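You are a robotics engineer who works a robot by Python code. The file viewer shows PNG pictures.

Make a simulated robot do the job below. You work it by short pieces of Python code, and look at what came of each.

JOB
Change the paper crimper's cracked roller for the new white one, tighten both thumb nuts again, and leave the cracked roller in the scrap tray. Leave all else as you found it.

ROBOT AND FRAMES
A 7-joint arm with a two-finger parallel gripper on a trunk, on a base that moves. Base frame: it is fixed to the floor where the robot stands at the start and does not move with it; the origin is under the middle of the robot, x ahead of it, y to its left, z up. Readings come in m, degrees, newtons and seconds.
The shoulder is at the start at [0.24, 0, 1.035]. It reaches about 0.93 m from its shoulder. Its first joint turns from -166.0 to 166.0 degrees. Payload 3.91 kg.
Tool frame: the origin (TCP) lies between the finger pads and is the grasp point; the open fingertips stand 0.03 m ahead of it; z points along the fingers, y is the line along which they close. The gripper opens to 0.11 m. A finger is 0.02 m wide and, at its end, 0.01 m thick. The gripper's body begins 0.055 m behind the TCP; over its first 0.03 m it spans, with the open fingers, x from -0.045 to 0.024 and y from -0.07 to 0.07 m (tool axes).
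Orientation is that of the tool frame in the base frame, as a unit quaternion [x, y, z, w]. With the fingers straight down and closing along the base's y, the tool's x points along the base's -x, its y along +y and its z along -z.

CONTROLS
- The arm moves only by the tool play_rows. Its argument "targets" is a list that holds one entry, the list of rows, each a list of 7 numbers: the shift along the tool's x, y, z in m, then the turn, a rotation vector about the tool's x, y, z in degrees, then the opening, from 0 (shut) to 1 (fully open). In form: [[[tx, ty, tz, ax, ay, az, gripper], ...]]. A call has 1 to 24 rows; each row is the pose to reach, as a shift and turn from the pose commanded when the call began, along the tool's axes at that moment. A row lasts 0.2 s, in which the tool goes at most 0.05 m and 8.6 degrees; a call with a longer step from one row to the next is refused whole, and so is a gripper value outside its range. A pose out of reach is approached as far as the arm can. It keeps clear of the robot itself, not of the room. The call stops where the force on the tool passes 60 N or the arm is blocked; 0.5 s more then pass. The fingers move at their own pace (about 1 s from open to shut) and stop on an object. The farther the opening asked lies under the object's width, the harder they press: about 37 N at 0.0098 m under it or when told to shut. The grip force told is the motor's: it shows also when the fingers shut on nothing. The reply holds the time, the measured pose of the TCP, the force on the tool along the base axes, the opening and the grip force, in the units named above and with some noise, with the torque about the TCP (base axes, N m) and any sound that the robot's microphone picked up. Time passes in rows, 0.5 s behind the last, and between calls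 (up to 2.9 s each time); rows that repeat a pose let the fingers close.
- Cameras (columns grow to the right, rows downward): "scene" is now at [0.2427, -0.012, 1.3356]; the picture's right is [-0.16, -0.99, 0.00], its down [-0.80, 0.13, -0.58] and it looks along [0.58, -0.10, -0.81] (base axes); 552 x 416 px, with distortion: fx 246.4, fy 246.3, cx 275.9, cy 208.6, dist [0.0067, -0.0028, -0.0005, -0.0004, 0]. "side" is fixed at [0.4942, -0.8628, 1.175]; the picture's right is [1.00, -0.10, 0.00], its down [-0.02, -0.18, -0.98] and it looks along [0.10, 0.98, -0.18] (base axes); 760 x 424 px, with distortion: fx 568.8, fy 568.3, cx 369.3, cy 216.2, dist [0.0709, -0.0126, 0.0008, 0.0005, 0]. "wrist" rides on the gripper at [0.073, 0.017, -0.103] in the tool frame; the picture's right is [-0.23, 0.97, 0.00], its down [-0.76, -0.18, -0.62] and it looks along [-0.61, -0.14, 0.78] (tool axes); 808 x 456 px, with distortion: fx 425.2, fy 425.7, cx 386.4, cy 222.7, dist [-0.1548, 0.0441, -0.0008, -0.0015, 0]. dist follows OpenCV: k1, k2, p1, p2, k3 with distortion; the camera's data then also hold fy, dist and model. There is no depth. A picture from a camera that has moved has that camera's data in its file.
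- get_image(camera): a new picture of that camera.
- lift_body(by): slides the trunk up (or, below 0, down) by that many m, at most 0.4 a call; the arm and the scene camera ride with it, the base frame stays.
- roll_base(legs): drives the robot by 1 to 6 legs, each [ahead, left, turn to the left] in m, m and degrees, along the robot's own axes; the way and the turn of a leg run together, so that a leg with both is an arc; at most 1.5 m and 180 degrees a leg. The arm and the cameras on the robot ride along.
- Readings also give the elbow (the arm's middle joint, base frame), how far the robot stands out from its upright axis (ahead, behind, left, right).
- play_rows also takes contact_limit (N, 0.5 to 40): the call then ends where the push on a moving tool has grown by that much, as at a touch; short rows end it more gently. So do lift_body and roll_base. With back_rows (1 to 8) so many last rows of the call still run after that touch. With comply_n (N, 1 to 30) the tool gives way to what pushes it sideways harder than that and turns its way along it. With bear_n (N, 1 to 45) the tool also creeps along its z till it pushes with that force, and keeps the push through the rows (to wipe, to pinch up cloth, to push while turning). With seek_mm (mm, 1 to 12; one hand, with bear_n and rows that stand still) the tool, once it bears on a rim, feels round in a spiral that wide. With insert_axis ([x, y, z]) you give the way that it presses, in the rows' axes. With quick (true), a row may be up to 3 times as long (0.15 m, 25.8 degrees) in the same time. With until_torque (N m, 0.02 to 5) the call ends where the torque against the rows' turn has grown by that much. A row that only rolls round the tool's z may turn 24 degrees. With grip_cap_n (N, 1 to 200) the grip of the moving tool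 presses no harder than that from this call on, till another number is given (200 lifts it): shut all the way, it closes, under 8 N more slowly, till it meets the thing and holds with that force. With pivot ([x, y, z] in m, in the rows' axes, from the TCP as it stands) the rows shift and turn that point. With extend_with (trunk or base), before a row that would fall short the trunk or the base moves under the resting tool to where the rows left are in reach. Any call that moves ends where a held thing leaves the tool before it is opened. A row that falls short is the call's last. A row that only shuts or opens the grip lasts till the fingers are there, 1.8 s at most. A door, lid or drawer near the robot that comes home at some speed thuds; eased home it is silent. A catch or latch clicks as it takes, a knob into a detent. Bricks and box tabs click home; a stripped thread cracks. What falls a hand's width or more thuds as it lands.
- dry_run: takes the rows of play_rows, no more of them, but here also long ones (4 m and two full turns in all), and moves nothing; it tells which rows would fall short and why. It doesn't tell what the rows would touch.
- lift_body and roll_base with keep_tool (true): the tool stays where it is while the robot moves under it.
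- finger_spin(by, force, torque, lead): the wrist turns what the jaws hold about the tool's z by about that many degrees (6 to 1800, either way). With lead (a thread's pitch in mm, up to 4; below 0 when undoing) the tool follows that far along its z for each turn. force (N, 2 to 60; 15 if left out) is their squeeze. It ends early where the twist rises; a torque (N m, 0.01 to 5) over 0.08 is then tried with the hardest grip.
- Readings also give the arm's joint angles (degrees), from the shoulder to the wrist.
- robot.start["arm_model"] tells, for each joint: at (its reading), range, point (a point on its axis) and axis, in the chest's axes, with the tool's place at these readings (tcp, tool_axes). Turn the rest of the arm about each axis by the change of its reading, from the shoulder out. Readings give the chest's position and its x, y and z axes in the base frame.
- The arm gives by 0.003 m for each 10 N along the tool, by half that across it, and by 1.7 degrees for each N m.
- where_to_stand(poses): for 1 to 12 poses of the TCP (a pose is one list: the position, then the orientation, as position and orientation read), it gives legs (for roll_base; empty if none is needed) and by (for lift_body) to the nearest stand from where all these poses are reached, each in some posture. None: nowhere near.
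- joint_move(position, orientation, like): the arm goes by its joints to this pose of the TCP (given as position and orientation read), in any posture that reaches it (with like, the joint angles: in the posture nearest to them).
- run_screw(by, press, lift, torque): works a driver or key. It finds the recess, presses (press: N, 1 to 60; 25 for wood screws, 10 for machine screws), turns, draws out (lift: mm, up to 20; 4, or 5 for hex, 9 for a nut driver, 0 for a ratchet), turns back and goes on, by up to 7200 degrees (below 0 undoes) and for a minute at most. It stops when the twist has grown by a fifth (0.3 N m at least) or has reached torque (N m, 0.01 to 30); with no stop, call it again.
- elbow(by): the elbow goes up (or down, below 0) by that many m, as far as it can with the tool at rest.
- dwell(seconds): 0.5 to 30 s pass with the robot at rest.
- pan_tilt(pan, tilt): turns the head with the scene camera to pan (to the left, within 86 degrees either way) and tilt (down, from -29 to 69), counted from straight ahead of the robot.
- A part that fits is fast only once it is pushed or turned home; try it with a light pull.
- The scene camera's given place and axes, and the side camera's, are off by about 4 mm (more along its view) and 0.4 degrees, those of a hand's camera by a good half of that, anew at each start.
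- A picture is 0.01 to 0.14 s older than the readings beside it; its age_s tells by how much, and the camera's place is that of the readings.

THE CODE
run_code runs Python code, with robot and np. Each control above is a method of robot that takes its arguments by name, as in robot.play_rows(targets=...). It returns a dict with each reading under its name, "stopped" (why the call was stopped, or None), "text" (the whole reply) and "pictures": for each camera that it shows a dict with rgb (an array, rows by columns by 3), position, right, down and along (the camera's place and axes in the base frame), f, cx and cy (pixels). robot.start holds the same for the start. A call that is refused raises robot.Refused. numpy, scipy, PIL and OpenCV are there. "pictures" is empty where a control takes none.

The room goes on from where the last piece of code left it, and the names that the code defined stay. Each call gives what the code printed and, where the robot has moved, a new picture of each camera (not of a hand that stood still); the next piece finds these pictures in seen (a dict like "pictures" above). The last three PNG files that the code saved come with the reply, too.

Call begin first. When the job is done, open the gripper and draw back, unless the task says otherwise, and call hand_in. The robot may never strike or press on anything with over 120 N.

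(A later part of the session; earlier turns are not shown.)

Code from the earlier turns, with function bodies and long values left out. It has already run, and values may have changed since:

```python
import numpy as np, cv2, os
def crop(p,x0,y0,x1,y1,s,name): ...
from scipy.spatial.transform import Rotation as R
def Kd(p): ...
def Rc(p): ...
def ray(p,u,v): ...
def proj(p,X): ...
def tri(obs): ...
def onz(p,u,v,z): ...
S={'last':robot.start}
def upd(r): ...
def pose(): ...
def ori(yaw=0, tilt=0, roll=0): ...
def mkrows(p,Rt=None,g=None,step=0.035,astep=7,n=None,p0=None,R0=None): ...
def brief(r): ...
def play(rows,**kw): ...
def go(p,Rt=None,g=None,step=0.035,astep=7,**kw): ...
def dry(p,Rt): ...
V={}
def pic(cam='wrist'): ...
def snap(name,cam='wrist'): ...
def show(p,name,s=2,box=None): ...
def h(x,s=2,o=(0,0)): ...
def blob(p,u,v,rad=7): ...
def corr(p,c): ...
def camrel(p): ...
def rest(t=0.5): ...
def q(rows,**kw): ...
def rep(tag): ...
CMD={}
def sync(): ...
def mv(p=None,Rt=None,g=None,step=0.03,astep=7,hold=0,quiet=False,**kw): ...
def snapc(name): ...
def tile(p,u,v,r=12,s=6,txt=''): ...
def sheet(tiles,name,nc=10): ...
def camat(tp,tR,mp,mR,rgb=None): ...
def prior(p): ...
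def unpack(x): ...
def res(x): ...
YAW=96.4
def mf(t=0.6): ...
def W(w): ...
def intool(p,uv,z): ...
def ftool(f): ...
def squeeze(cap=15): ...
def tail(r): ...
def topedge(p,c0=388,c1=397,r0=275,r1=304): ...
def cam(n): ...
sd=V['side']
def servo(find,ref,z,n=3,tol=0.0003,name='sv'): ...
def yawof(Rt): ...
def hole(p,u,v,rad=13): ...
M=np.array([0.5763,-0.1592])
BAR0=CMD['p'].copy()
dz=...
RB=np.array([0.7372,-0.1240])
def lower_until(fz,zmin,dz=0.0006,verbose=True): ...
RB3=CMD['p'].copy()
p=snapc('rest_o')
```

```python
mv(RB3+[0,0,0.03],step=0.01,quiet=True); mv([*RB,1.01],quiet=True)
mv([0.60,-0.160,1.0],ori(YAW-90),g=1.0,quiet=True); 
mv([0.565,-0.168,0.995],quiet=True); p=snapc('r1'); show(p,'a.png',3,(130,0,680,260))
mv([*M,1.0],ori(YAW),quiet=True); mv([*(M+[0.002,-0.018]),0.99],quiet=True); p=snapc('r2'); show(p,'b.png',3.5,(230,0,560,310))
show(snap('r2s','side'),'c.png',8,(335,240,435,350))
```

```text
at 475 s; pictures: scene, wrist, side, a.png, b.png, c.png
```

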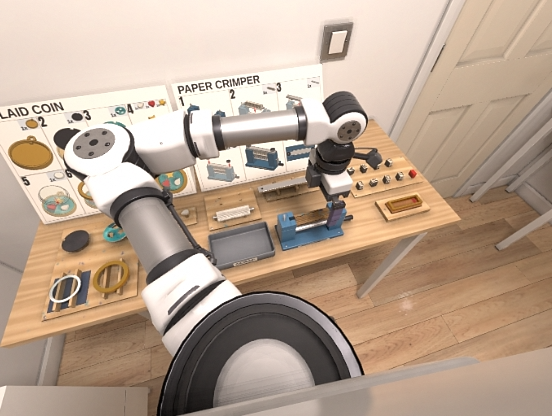

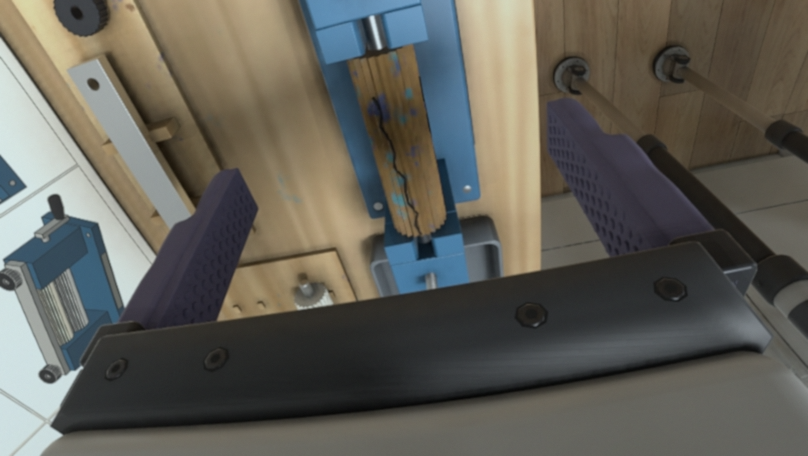

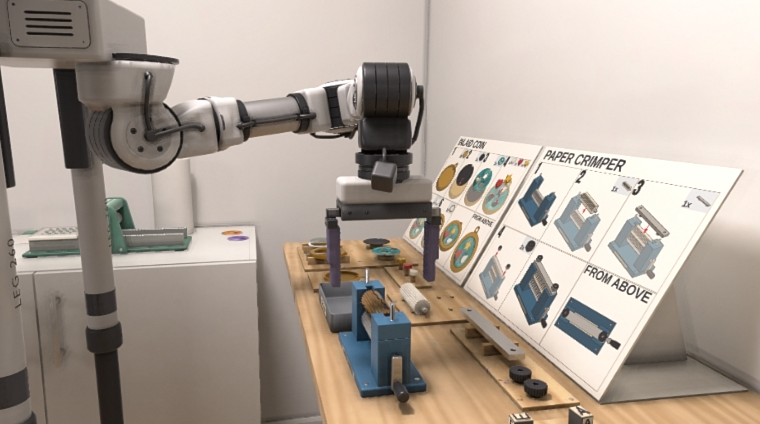

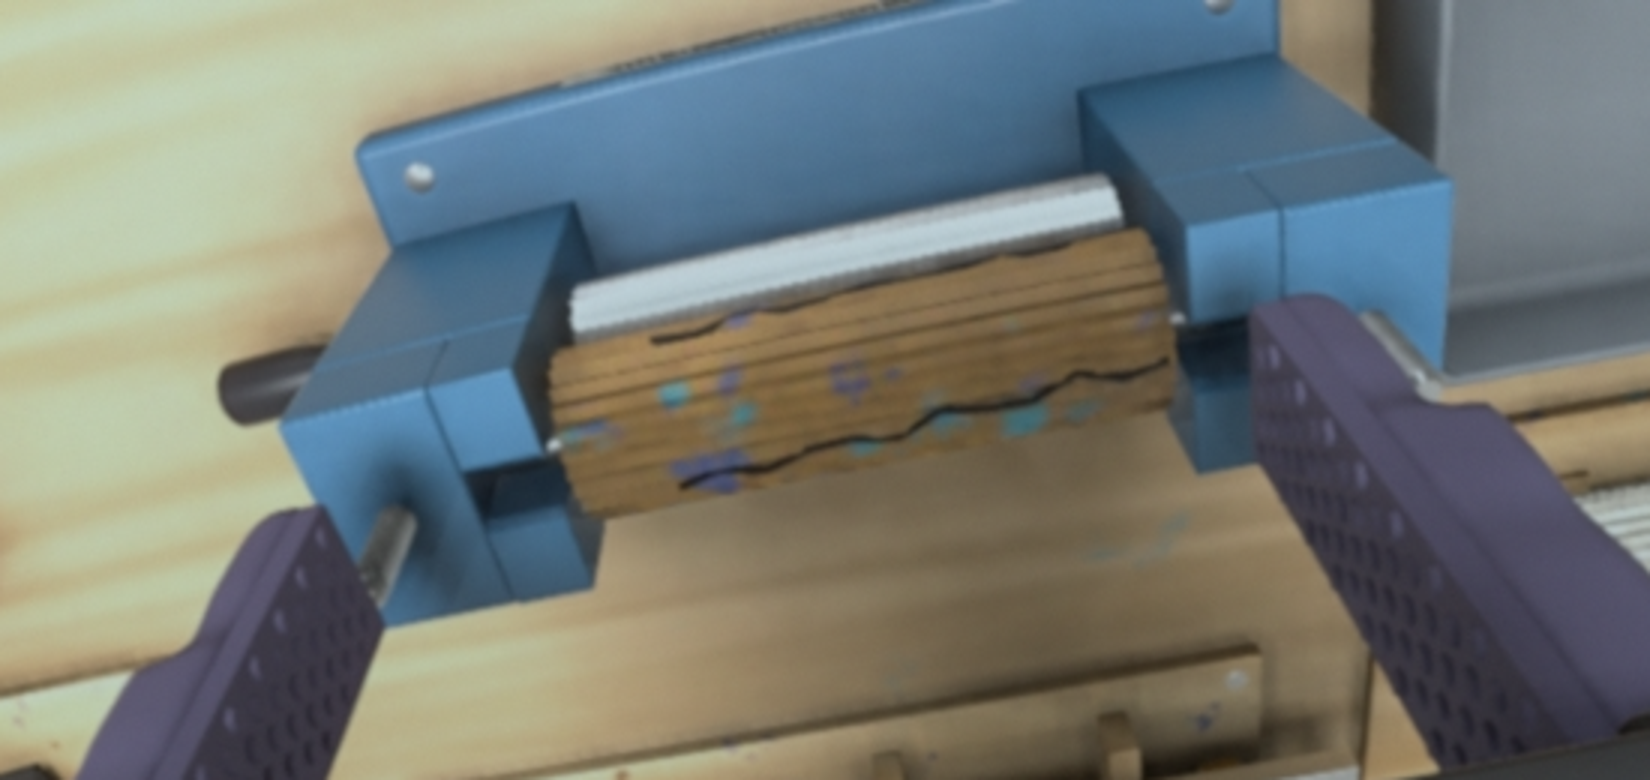

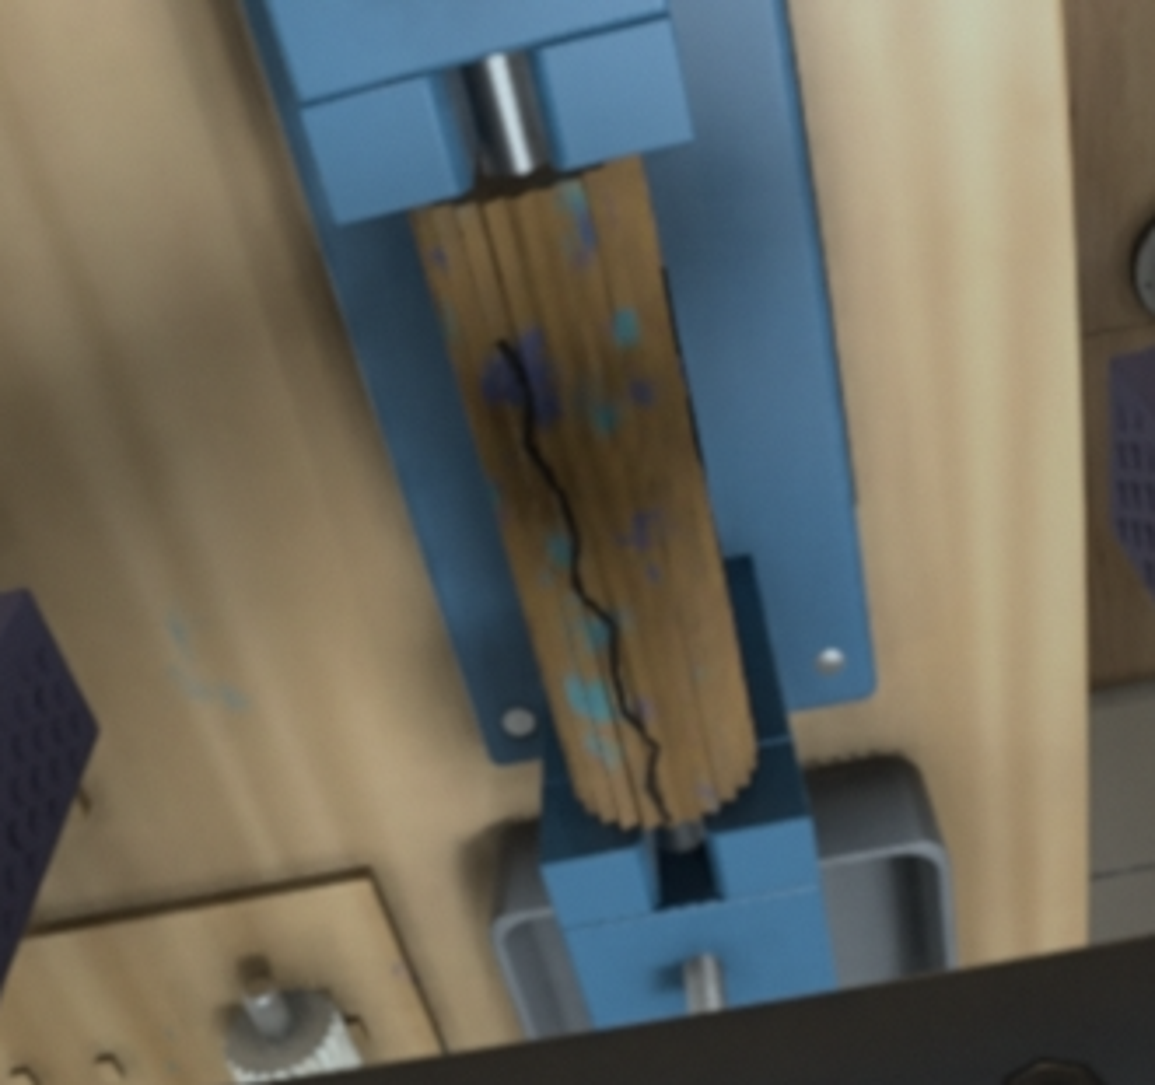

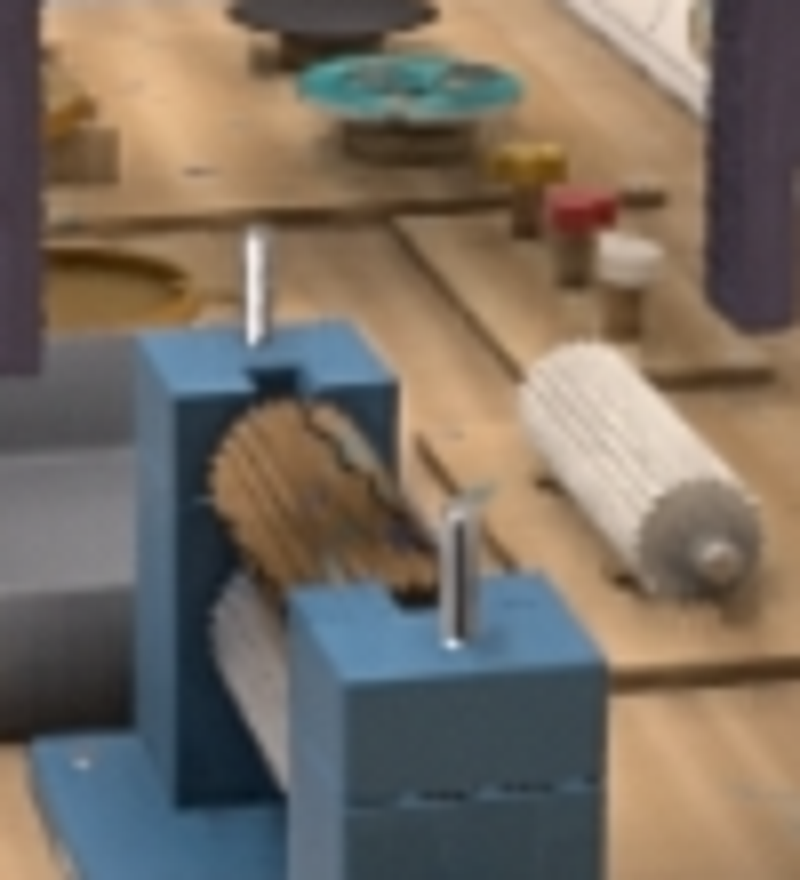

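```python
RCr=R.from_euler('z',YAW-90,degrees=True)
def loc(X): return np.round(RCr.inv().apply(np.array(X)-[*M,0])*1000,1)
c1=cam('r1');c2=cam('r2')
h1=lambda x:h(x,3,(130,0)); h2=lambda x:h(x,3.5,(230,0))
for nm,a,b in [('A in near',(515,372),(693,138)),('A in far',(595,586),(337,226)),('B in near',(1187,226),(812,818)),('B in far',(1199,472),(543,866))]:
    X,e=tri([(c1,*h1(a)),(c2,*h2(b))]); print(nm,loc(X),e,loc(onz(c1,*h1(a),0.931)),loc(onz(c2,*h2(b),0.931)))
print([loc(onz(c2,*h2(b),0.931)) for b in [(425,78),(545,48),(455,197),(567,170),(643,845),(712,835),(658,908),(724,899)]])
mv([*M,0.99],g=W(0.046),hold=2,quiet=True)
mv([*M,0.96],quiet=True)
mv([*M,0.939],step=0.003,contact_limit=4)
p=snapc('roll_open'); show(p,'b.png',3,(230,0,560,310)); show(snap('s','side'),'c.png',8,(335,250,435,360))
```

```text
A in near [-19.6 -47.1 931.7] [array([-2.6, -2.1]), array([-2.5,  3. ])] [-18.1 -46.5 931. ] [-20.8 -47.8 931. ]
A in far [ 19.6 -47.  931.2] [array([-1., -1.]), array([-1.1,  1.4])] [ 20.4 -46.7 931. ] [ 19.1 -47.3 931. ]
B in near [-20.3  48.4 932.9] [array([-1.5, -1.7]), array([-1.1,  1.4])] [-18.7  49.5 931. ] [-21.   49.3 931. ]
B in far [ 19.1  48.8 932.4] [array([-1. , -1.3]), array([-0.8,  1.2])] [ 20.7  49.6 931. ] [ 18.8  49.3 931. ]
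[array([  5.3, -60.3, 931. ]), array([ -7.5, -60.4, 931. ]), array([  5.6, -47.3, 931. ]), array([ -6.9, -47.4, 931. ]), array([  3.7,  48.7, 931. ]), array([ -6.4,  49.1, 931. ]), array([  3.8,  61.6, 931. ]), array([ -6.2,  62.1, 931. ])]
479.8 | [0.576, -0.1618, 0.9402] | [0.745, -0.667, -0.001, 0.0] | [0.2, -0.6, 0.2] | [-0.02, 0.02, -0.01] | 0.0457 | 0.0 | [-39.1, 92.0, 90.0, 129.4, 88.5, 88.8, -6.7] | stopped: None
   > joints allow a turn about the tool's z of: [170.0, -160.0]
   reading-cmd mm [-0.3 -2.6  1.2] deg [ 0.08  0.09 -0.08]
at 480 s; pictures: scene, wrist, side, b.png, c.png
```

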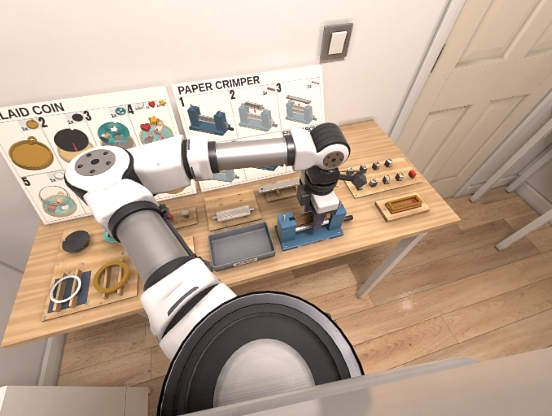

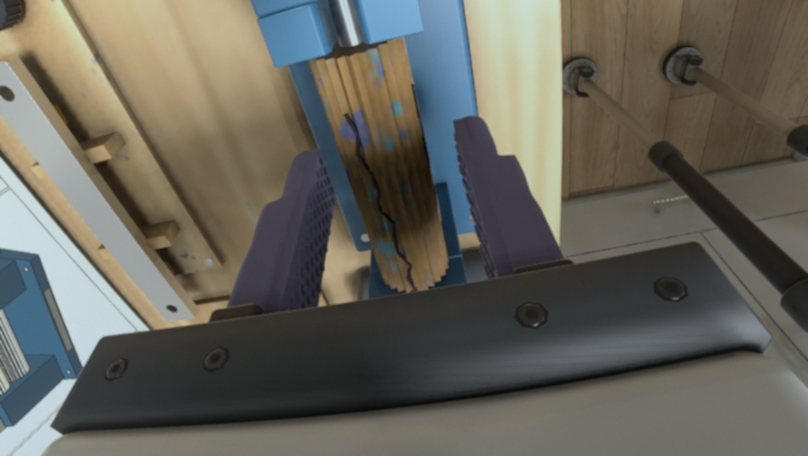

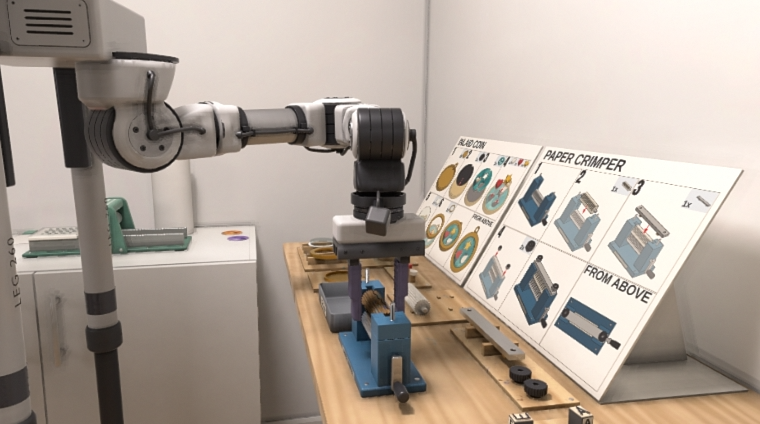

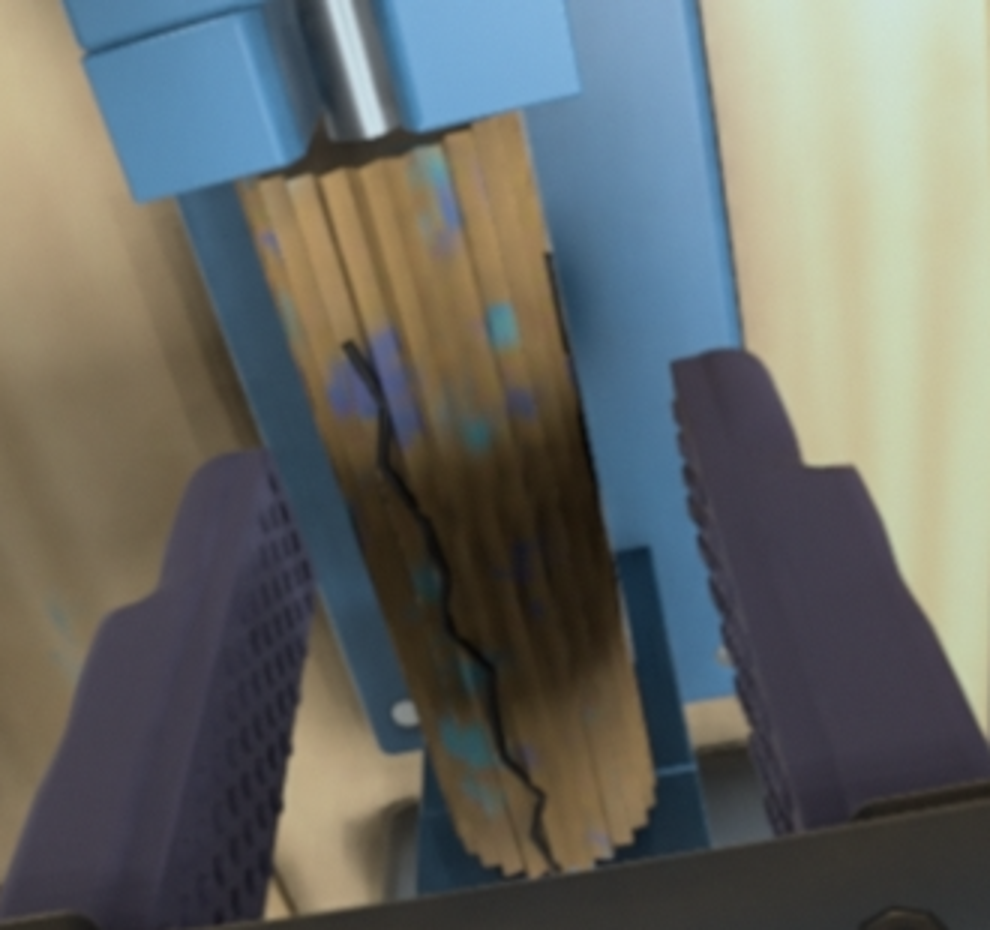

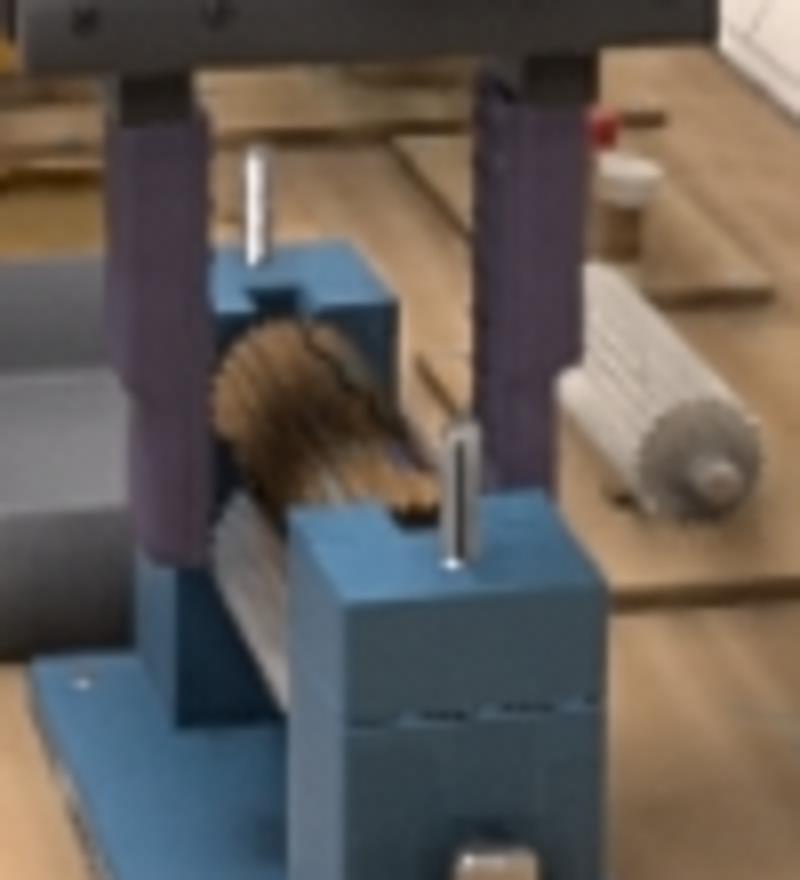

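```python
f=squeeze(12)
mv(g=0.0,hold=2,quiet=True,grip_cap_n=22)
ROL0=CMD['p'].copy()
p=snapc('rol0'); snap('rol0s','side'); show(p,'a.png',3,(230,0,560,310))
for dz in (3,10,17,24,32,45):
    r=mv(ROL0+[0,0,dz/1000],step=0.0015,contact_limit=8,quiet=True)
    f=mf(); print(dz,f,S['last']['wrist_torque'],S['last']['position'],S['last']['gripper_width'])
    snapc('rol%d'%dz); snap('rol%ds'%dz,'side')
    if r['stopped']: break
show(V['rol24'],'b.png',3,(230,0,560,310)); show(V['rol%ds'%dz],'c.png',8,(335,240,435,350))
```

```text
width 0.0263 grip 10.6 F tool [ 1.08 -2.49  0.01] F base [ 2.6  -0.8  -0.01] T [0.03, -0.09, -0.01] [0.5757, -0.1613, 0.9394]
3 [ 1.38  0.52 -1.36] [0.03, -0.04, 0.01] [0.5752, -0.16, 0.9429] 0.0261
10 [ 0.19 -0.08 -0.86] [0.0, -0.04, 0.03] [0.5758, -0.1609, 0.9497] 0.0261
17 [-0.08 -0.03 -0.84] [0.03, -0.02, 0.02] [0.5763, -0.1611, 0.9574] 0.0261
24 [ 0.08 -0.04 -0.87] [-0.01, 0.01, 0.03] [0.5767, -0.1612, 0.9639] 0.0261
32 [ 0.03 -0.09 -1.09] [0.01, 0.02, -0.02] [0.5748, -0.1599, 0.9731] 0.0261
45 [ 0.42  0.23 -1.44] [0.0, 0.07, 0.01] [0.5747, -0.1605, 0.9842] 0.0261
at 501 s; pictures: scene, wrist, side, a.png, b.png, c.png
```

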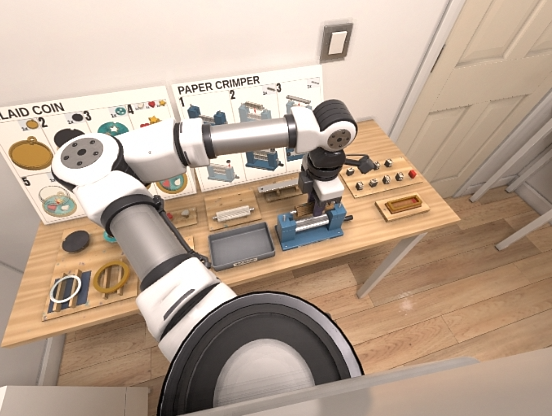

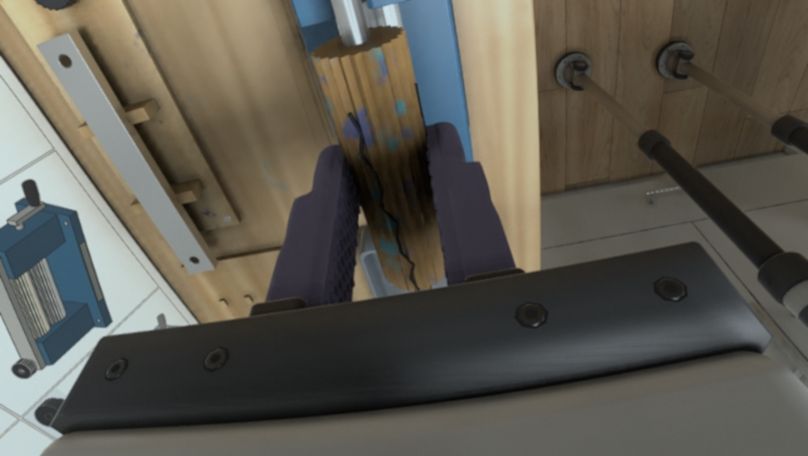

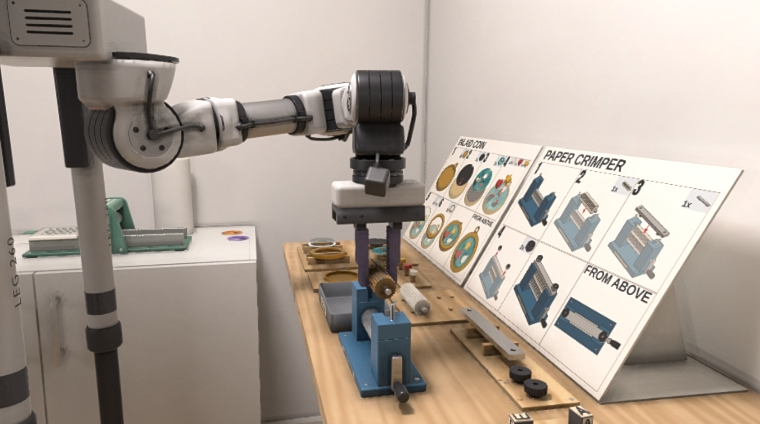

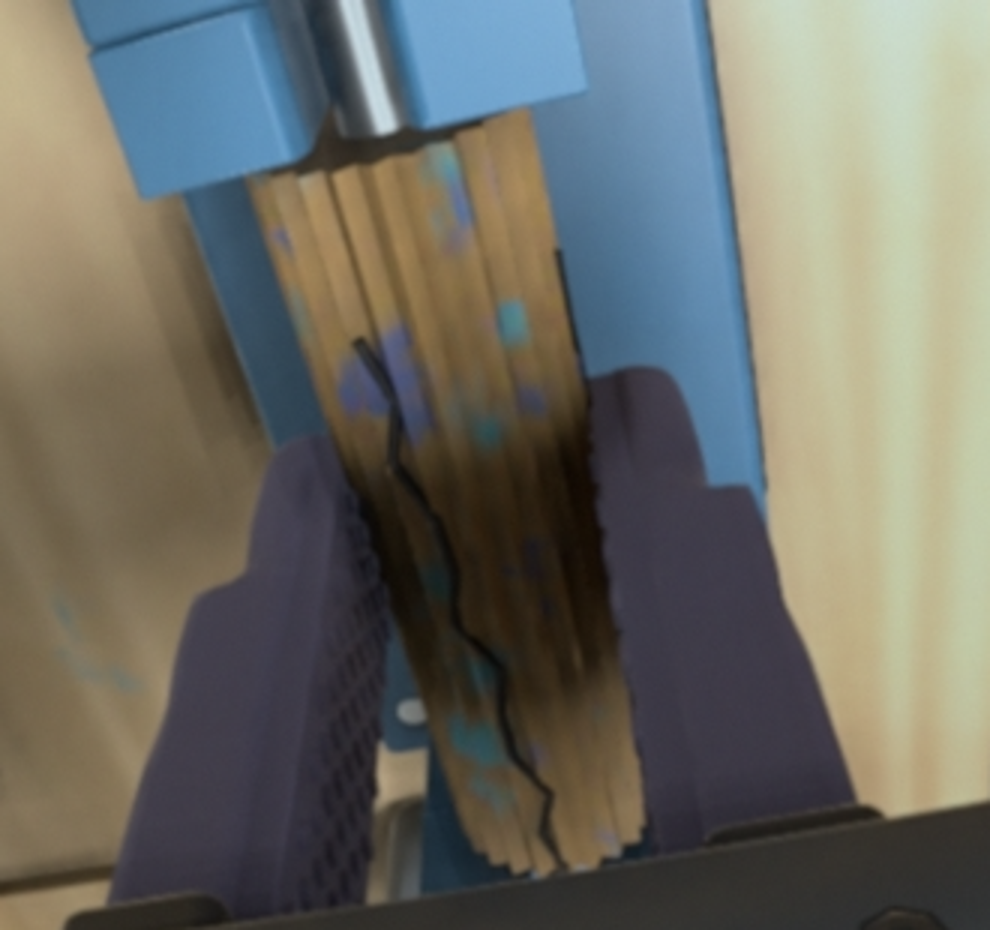

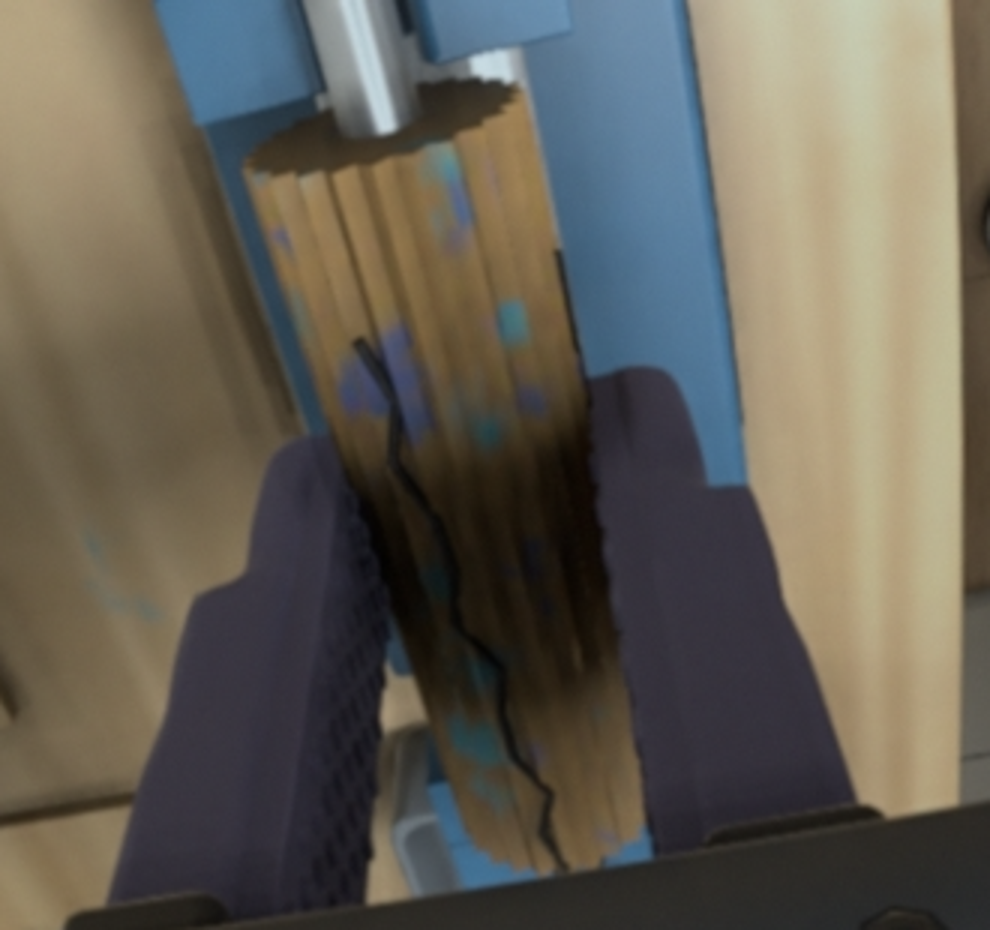

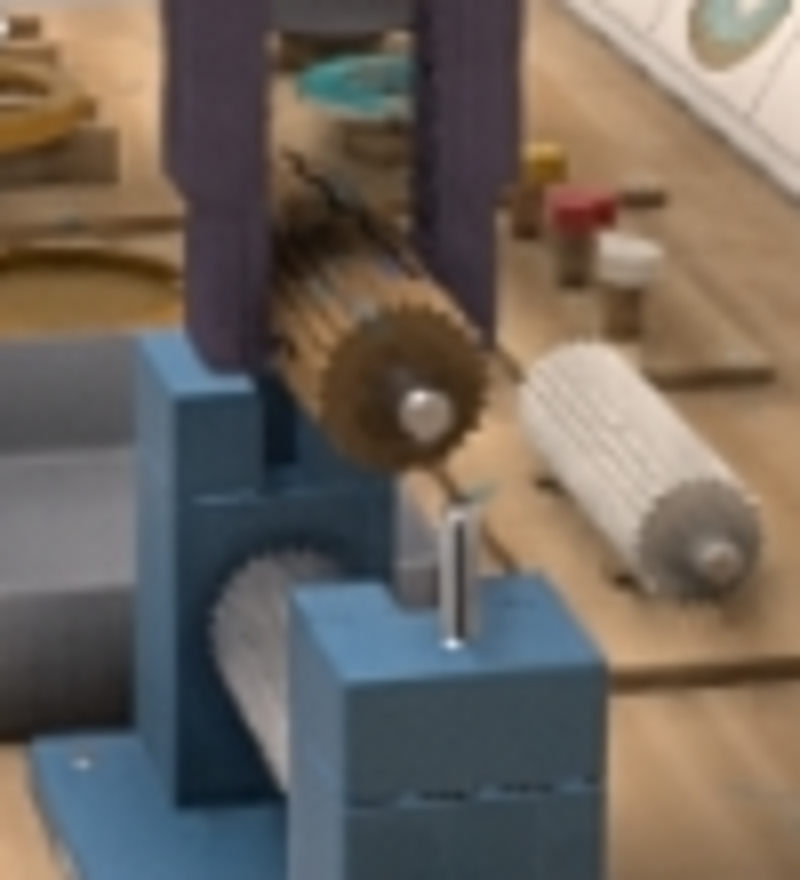

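```python
mv([*M,1.02],quiet=True)
TR=np.array([0.553,0.032])
mv([*TR,1.02],step=0.02,quiet=True)
mv([*TR,0.93],step=0.02); p=snapc('tray_pre'); show(p,'a.png',2); show(snap('s','side'),'b.png',5,(290,170,450,360))
print(S['last']['elbow'])
```

```text
505.4 | [0.5535, 0.031, 0.9335] | [0.746, -0.666, 0.002, -0.001] | [-0.4, -0.2, -1.3] | [-0.06, 0.01, -0.03] | 0.0261 | 21.1 | [-75.6, 89.0, 89.2, 139.9, 90.2, 91.2, 19.2] | stopped: None
   > joints allow a turn about the tool's z of: [150.0, -190.0]
   reading-cmd mm [ 0.5 -1.   3.5] deg [-0.07 -0.25  0.09]
[0.3644, 0.339, 1.1295]
at 506 s; pictures: scene, wrist, side, a.png, b.png
```

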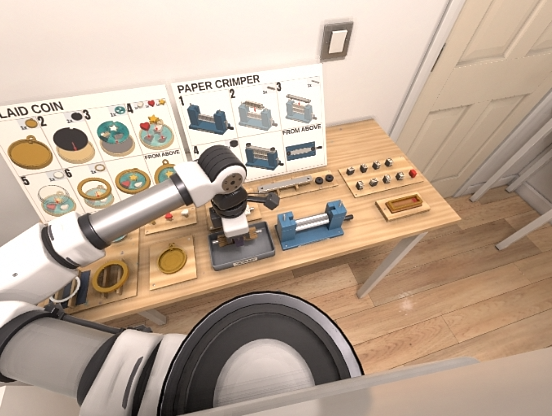

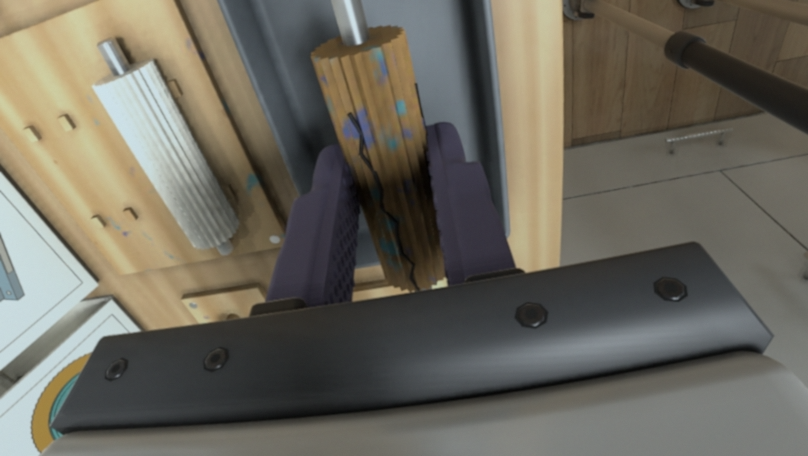

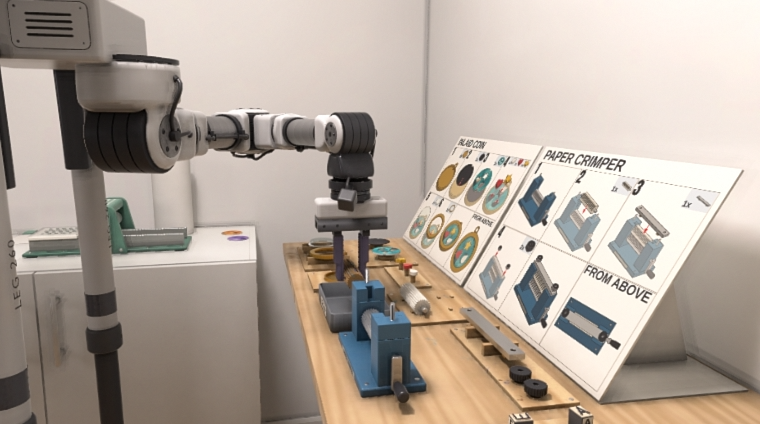

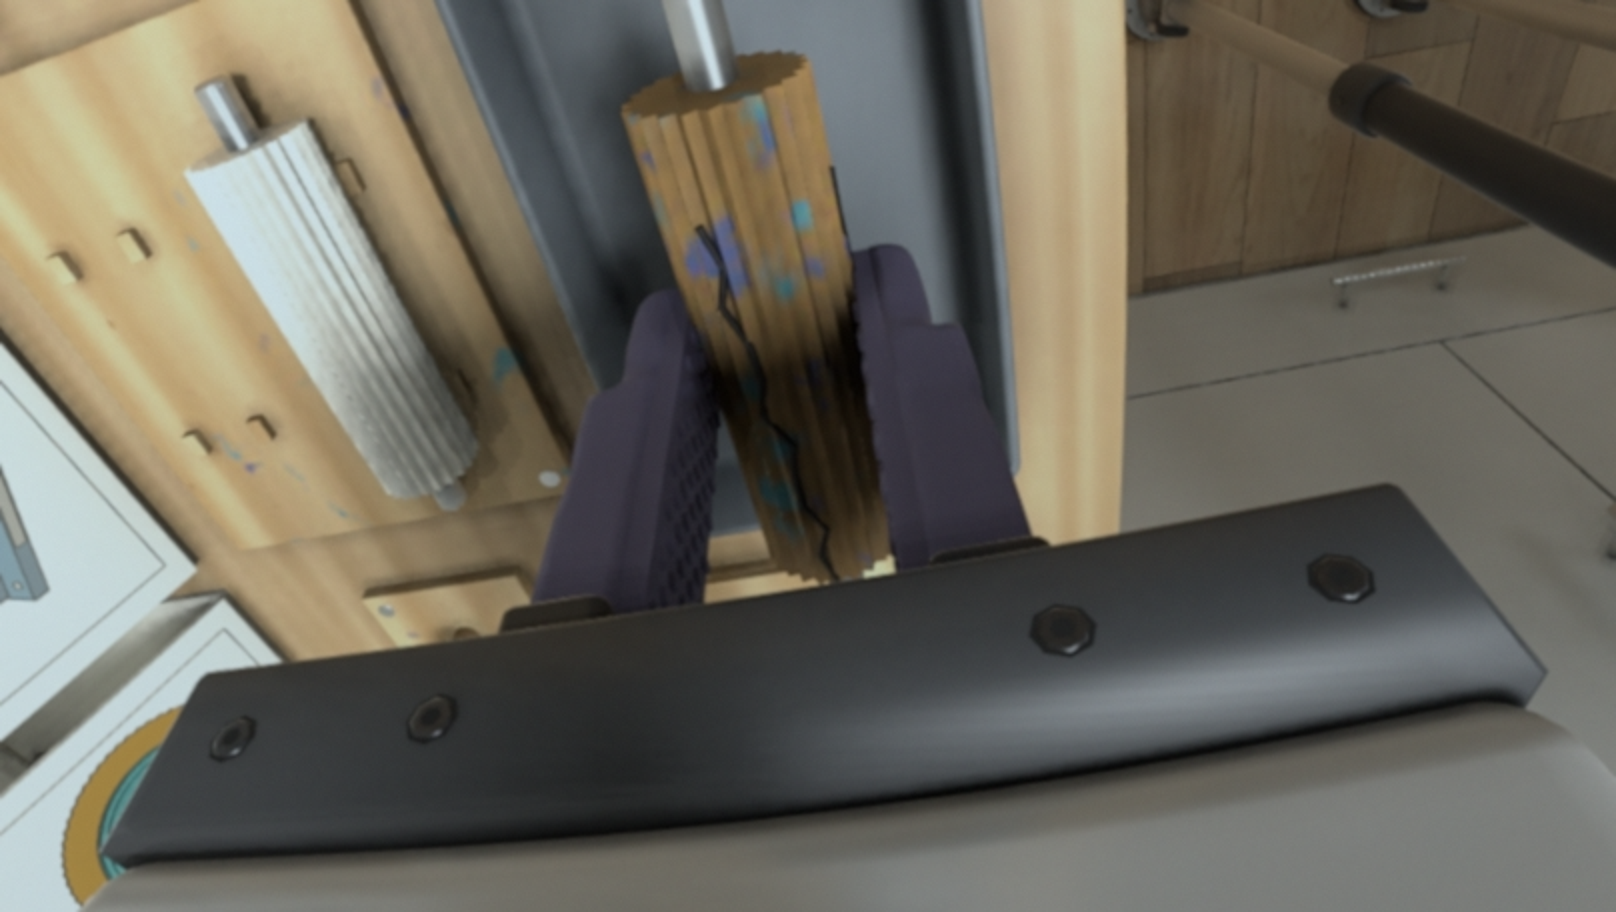

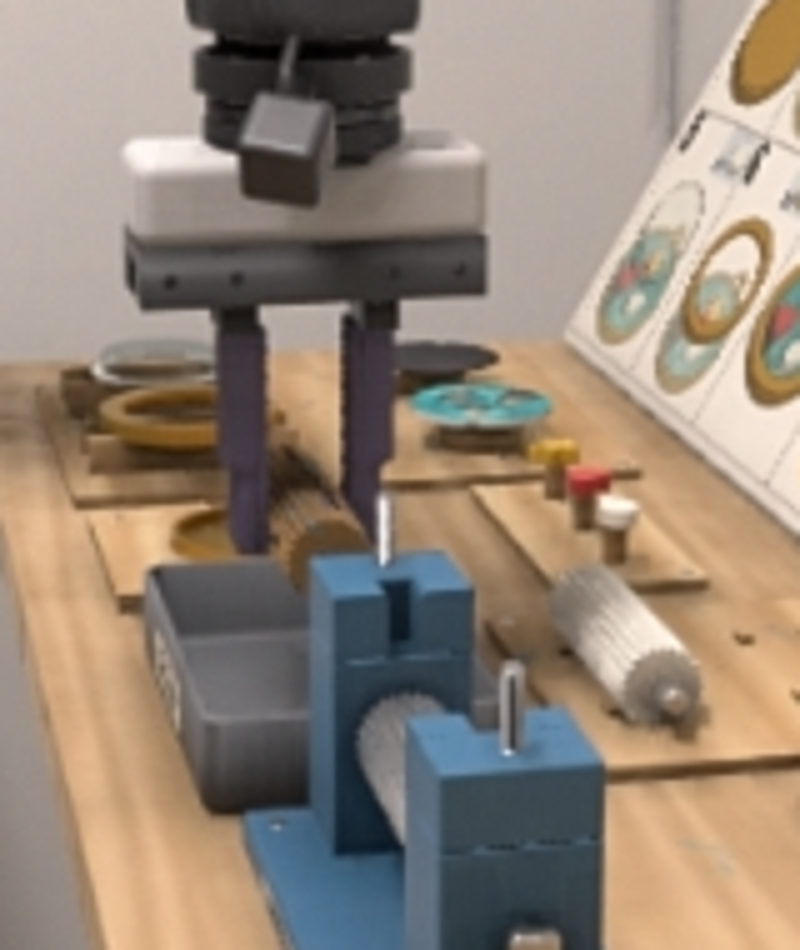

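```python
r=mv([*TR,0.890],step=0.004,contact_limit=3)
if not r['stopped']:
    lower_until(-0.2,0.872,dz=0.001)
snapc('tray_g')
```

```text
508.6 | [0.5525, 0.0306, 0.8912] | [0.746, -0.666, 0.002, -0.001] | [-0.4, 0.3, -1.6] | [0.0, 0.03, -0.01] | 0.0261 | 21.2 | [-75.6, 86.6, 96.7, 139.5, 97.5, 88.2, 19.3] | stopped: None
   > joints allow a turn about the tool's z of: [150.0, -190.0]
   reading-cmd mm [-0.5 -1.4  1.2] deg [-0.07 -0.25  0.09]
0.889 [-0.26 -0.01 -0.84] [0.0, -0.02, 0.02] [0.5515, 0.0304, 0.8895]
0.888 [-0.05 -0.08 -1.  ] [0.0, 0.0, -0.05] [0.5515, 0.0304, 0.8892]
0.887 [-0.27 -0.1  -1.54] [-0.03, 0.02, 0.02] [0.5518, 0.031, 0.8886]
0.886 [ 0.04 -0.01 -1.15] [0.03, -0.01, 0.03] [0.5529, 0.0311, 0.8875]
0.885 [-0.22  0.26 -1.05] [0.02, 0.02, 0.03] [0.552, 0.0317, 0.8877]
0.884 [-0.24 -0.2  -1.11] [0.0, -0.01, 0.01] [0.5528, 0.0308, 0.8866]
0.883 [-0.1  -0.33 -0.6 ] [0.05, -0.01, -0.03] [0.5515, 0.0299, 0.8855]
0.882 [ 0.01 -0.15 -0.19] [-0.04, 0.01, 0.0] [0.5528, 0.0307, 0.8845]
at 521 s; pictures: scene, wrist, side
```

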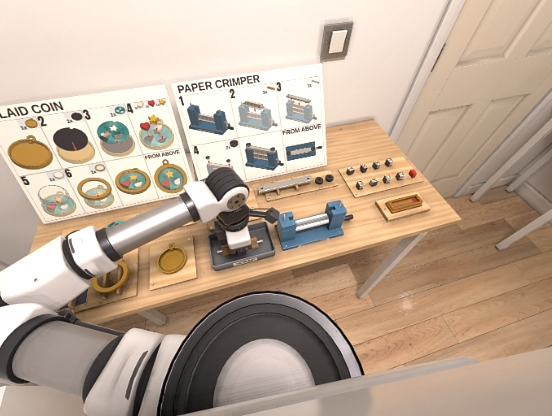

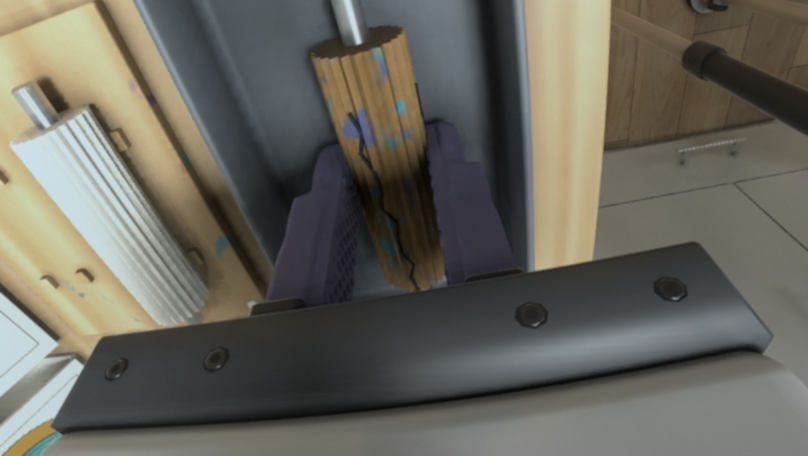

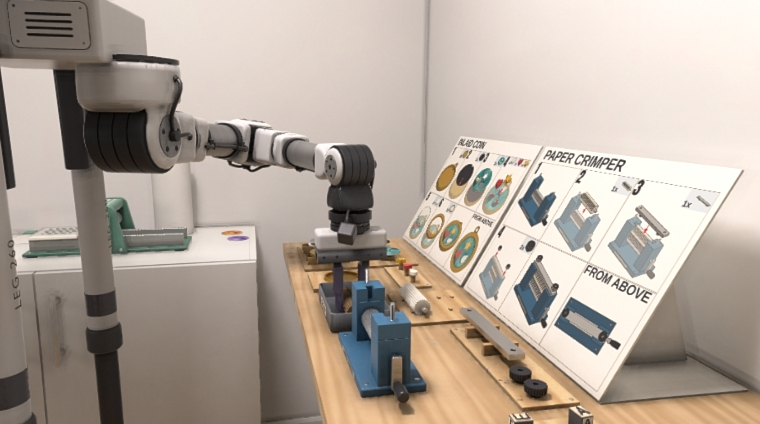

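```python
mv(CMD['p']-[0,0,0.0004],quiet=True); print(mf())
mv(g=W(0.04),hold=3,quiet=True); snapc('tray_o')
mv([*TR,0.93],step=0.01,quiet=True); p=snapc('tray_up'); show(p,'a.png',2)
tp=cam('tray_pre'); g_=cam('g'); e_=cam('e')
for nm,obs in [('near stub end',[(tp,*h((213,84))),(g_,*h((656,18))),(e_,*h((577,305))),(sd,*h((598,482),8,(350,250)))]),
               ('near face',[(tp,*h((247,150))),(g_,*h((677,63))),(sd,*h((581,460),8,(350,250)))]),
               ('far stub end',[(tp,*h((452,497))),(g_,*h((801,366))),(cam('f'),*h((266,313)))])]:
    print(nm,tri(obs))
```

```text
[0.22 0.37 2.74]
near stub end (array([ 0.6652, -0.0162,  0.8637]), [array([0.5, 1.7]), array([1.2, 0. ]), array([ 0.3, -1.5]), array([ 0.6, -0.3])])
near face (array([ 0.6638, -0.003 ,  0.8633]), [array([ 0.4, -1.8]), array([0.7, 1.1]), array([ 0.3, -0.1])])
far stub end (array([0.6531, 0.1002, 0.863 ]), [array([-0.2,  1. ]), array([0.3, 0.2]), array([ 0.7, -0.6])])
at 526 s; pictures: scene, wrist, side, a.png
```

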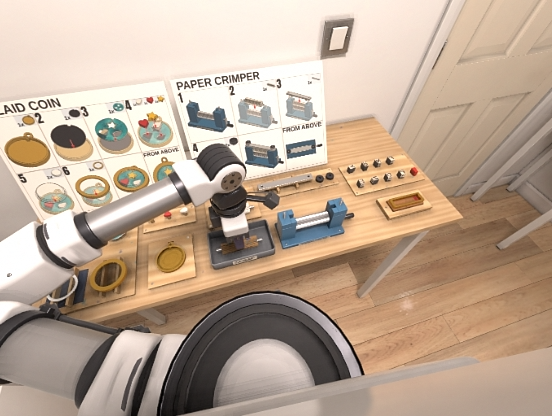

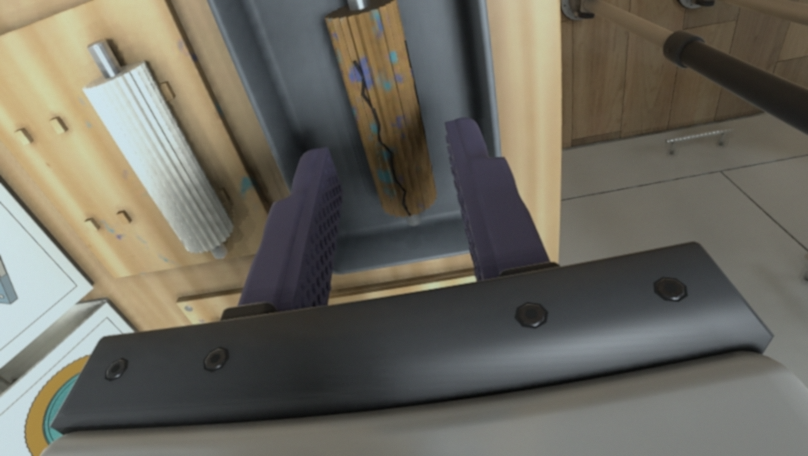

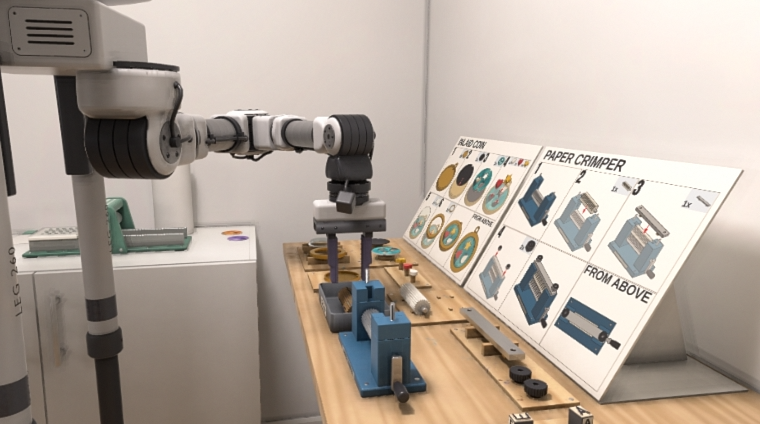

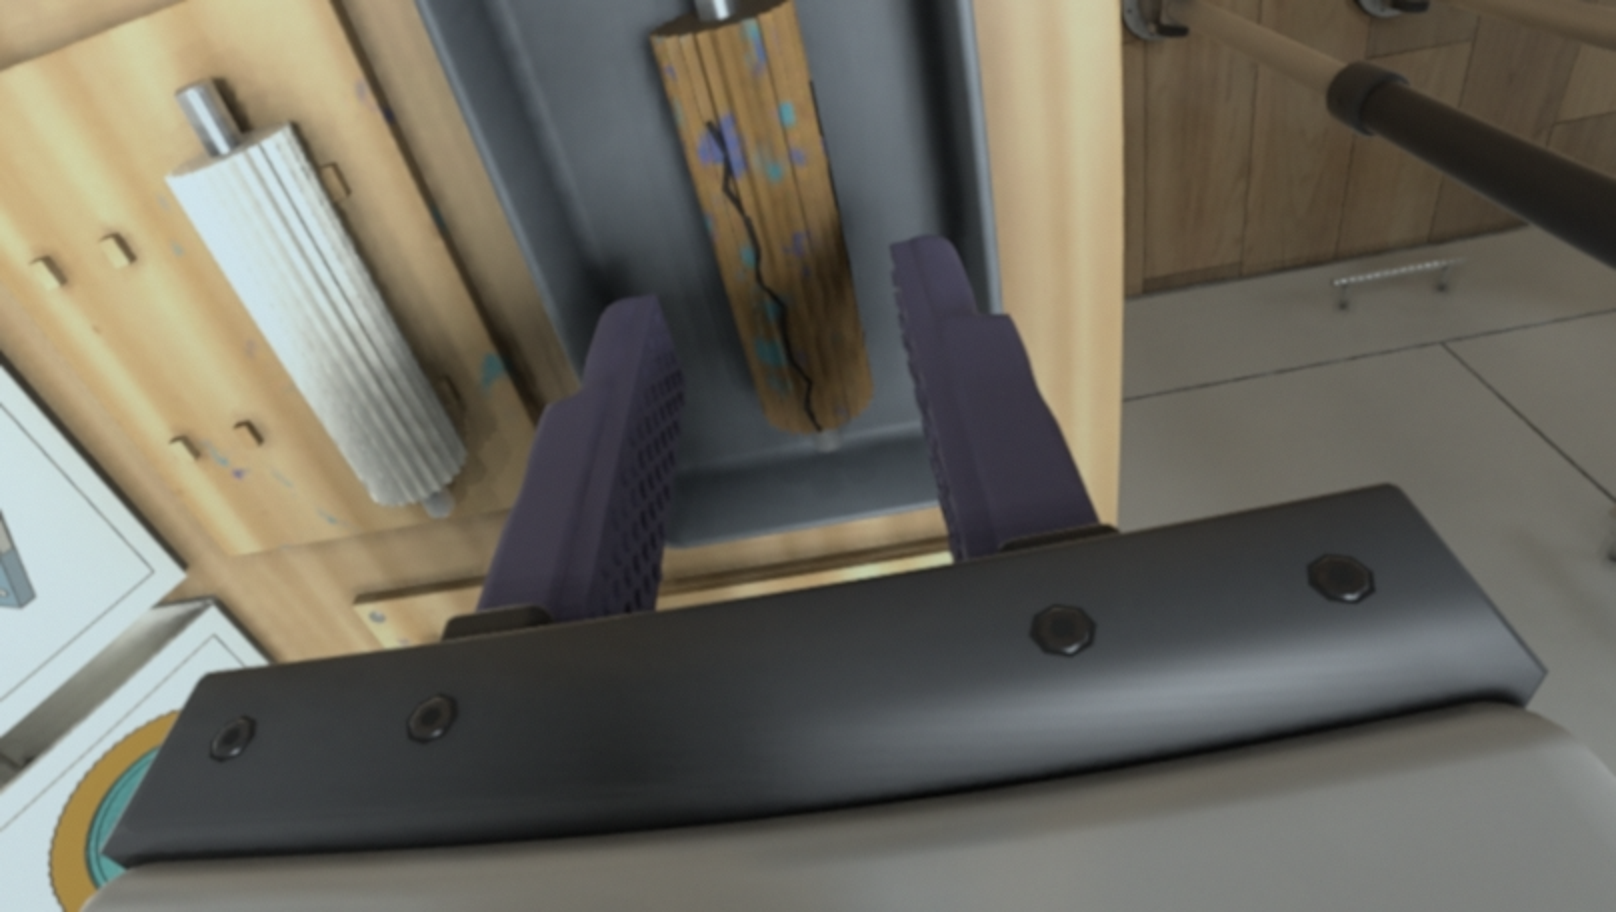

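```python
mv([*TR,0.95],quiet=True)
NR=np.array([0.6590,0.0425])
mv([*NR,0.95],g=W(0.046),quiet=True)
mv([*NR,0.91],quiet=True); 
mv([*NR,0.885],step=0.003,contact_limit=4)
p=snapc('new_open'); show(p,'a.png',3,(230,0,560,310)); show(snap('s','side'),'b.png',8,(370,240,470,350))
```

```text
531.1 | [0.659, 0.0429, 0.8878] | [0.746, -0.666, 0.002, -0.003] | [-0.2, 0.1, 0.3] | [-0.02, 0.01, -0.03] | 0.0461 | 0.1 | [-65.9, 87.8, 94.0, 120.1, 94.2, 87.6, 29.2] | stopped: None
   > joints allow a turn about the tool's z of: [140.0, -200.0]
   reading-cmd mm [0.  0.4 2.8] deg [ 0.1  -0.4   0.09]
at 532 s; pictures: scene, wrist, side, a.png, b.png
```

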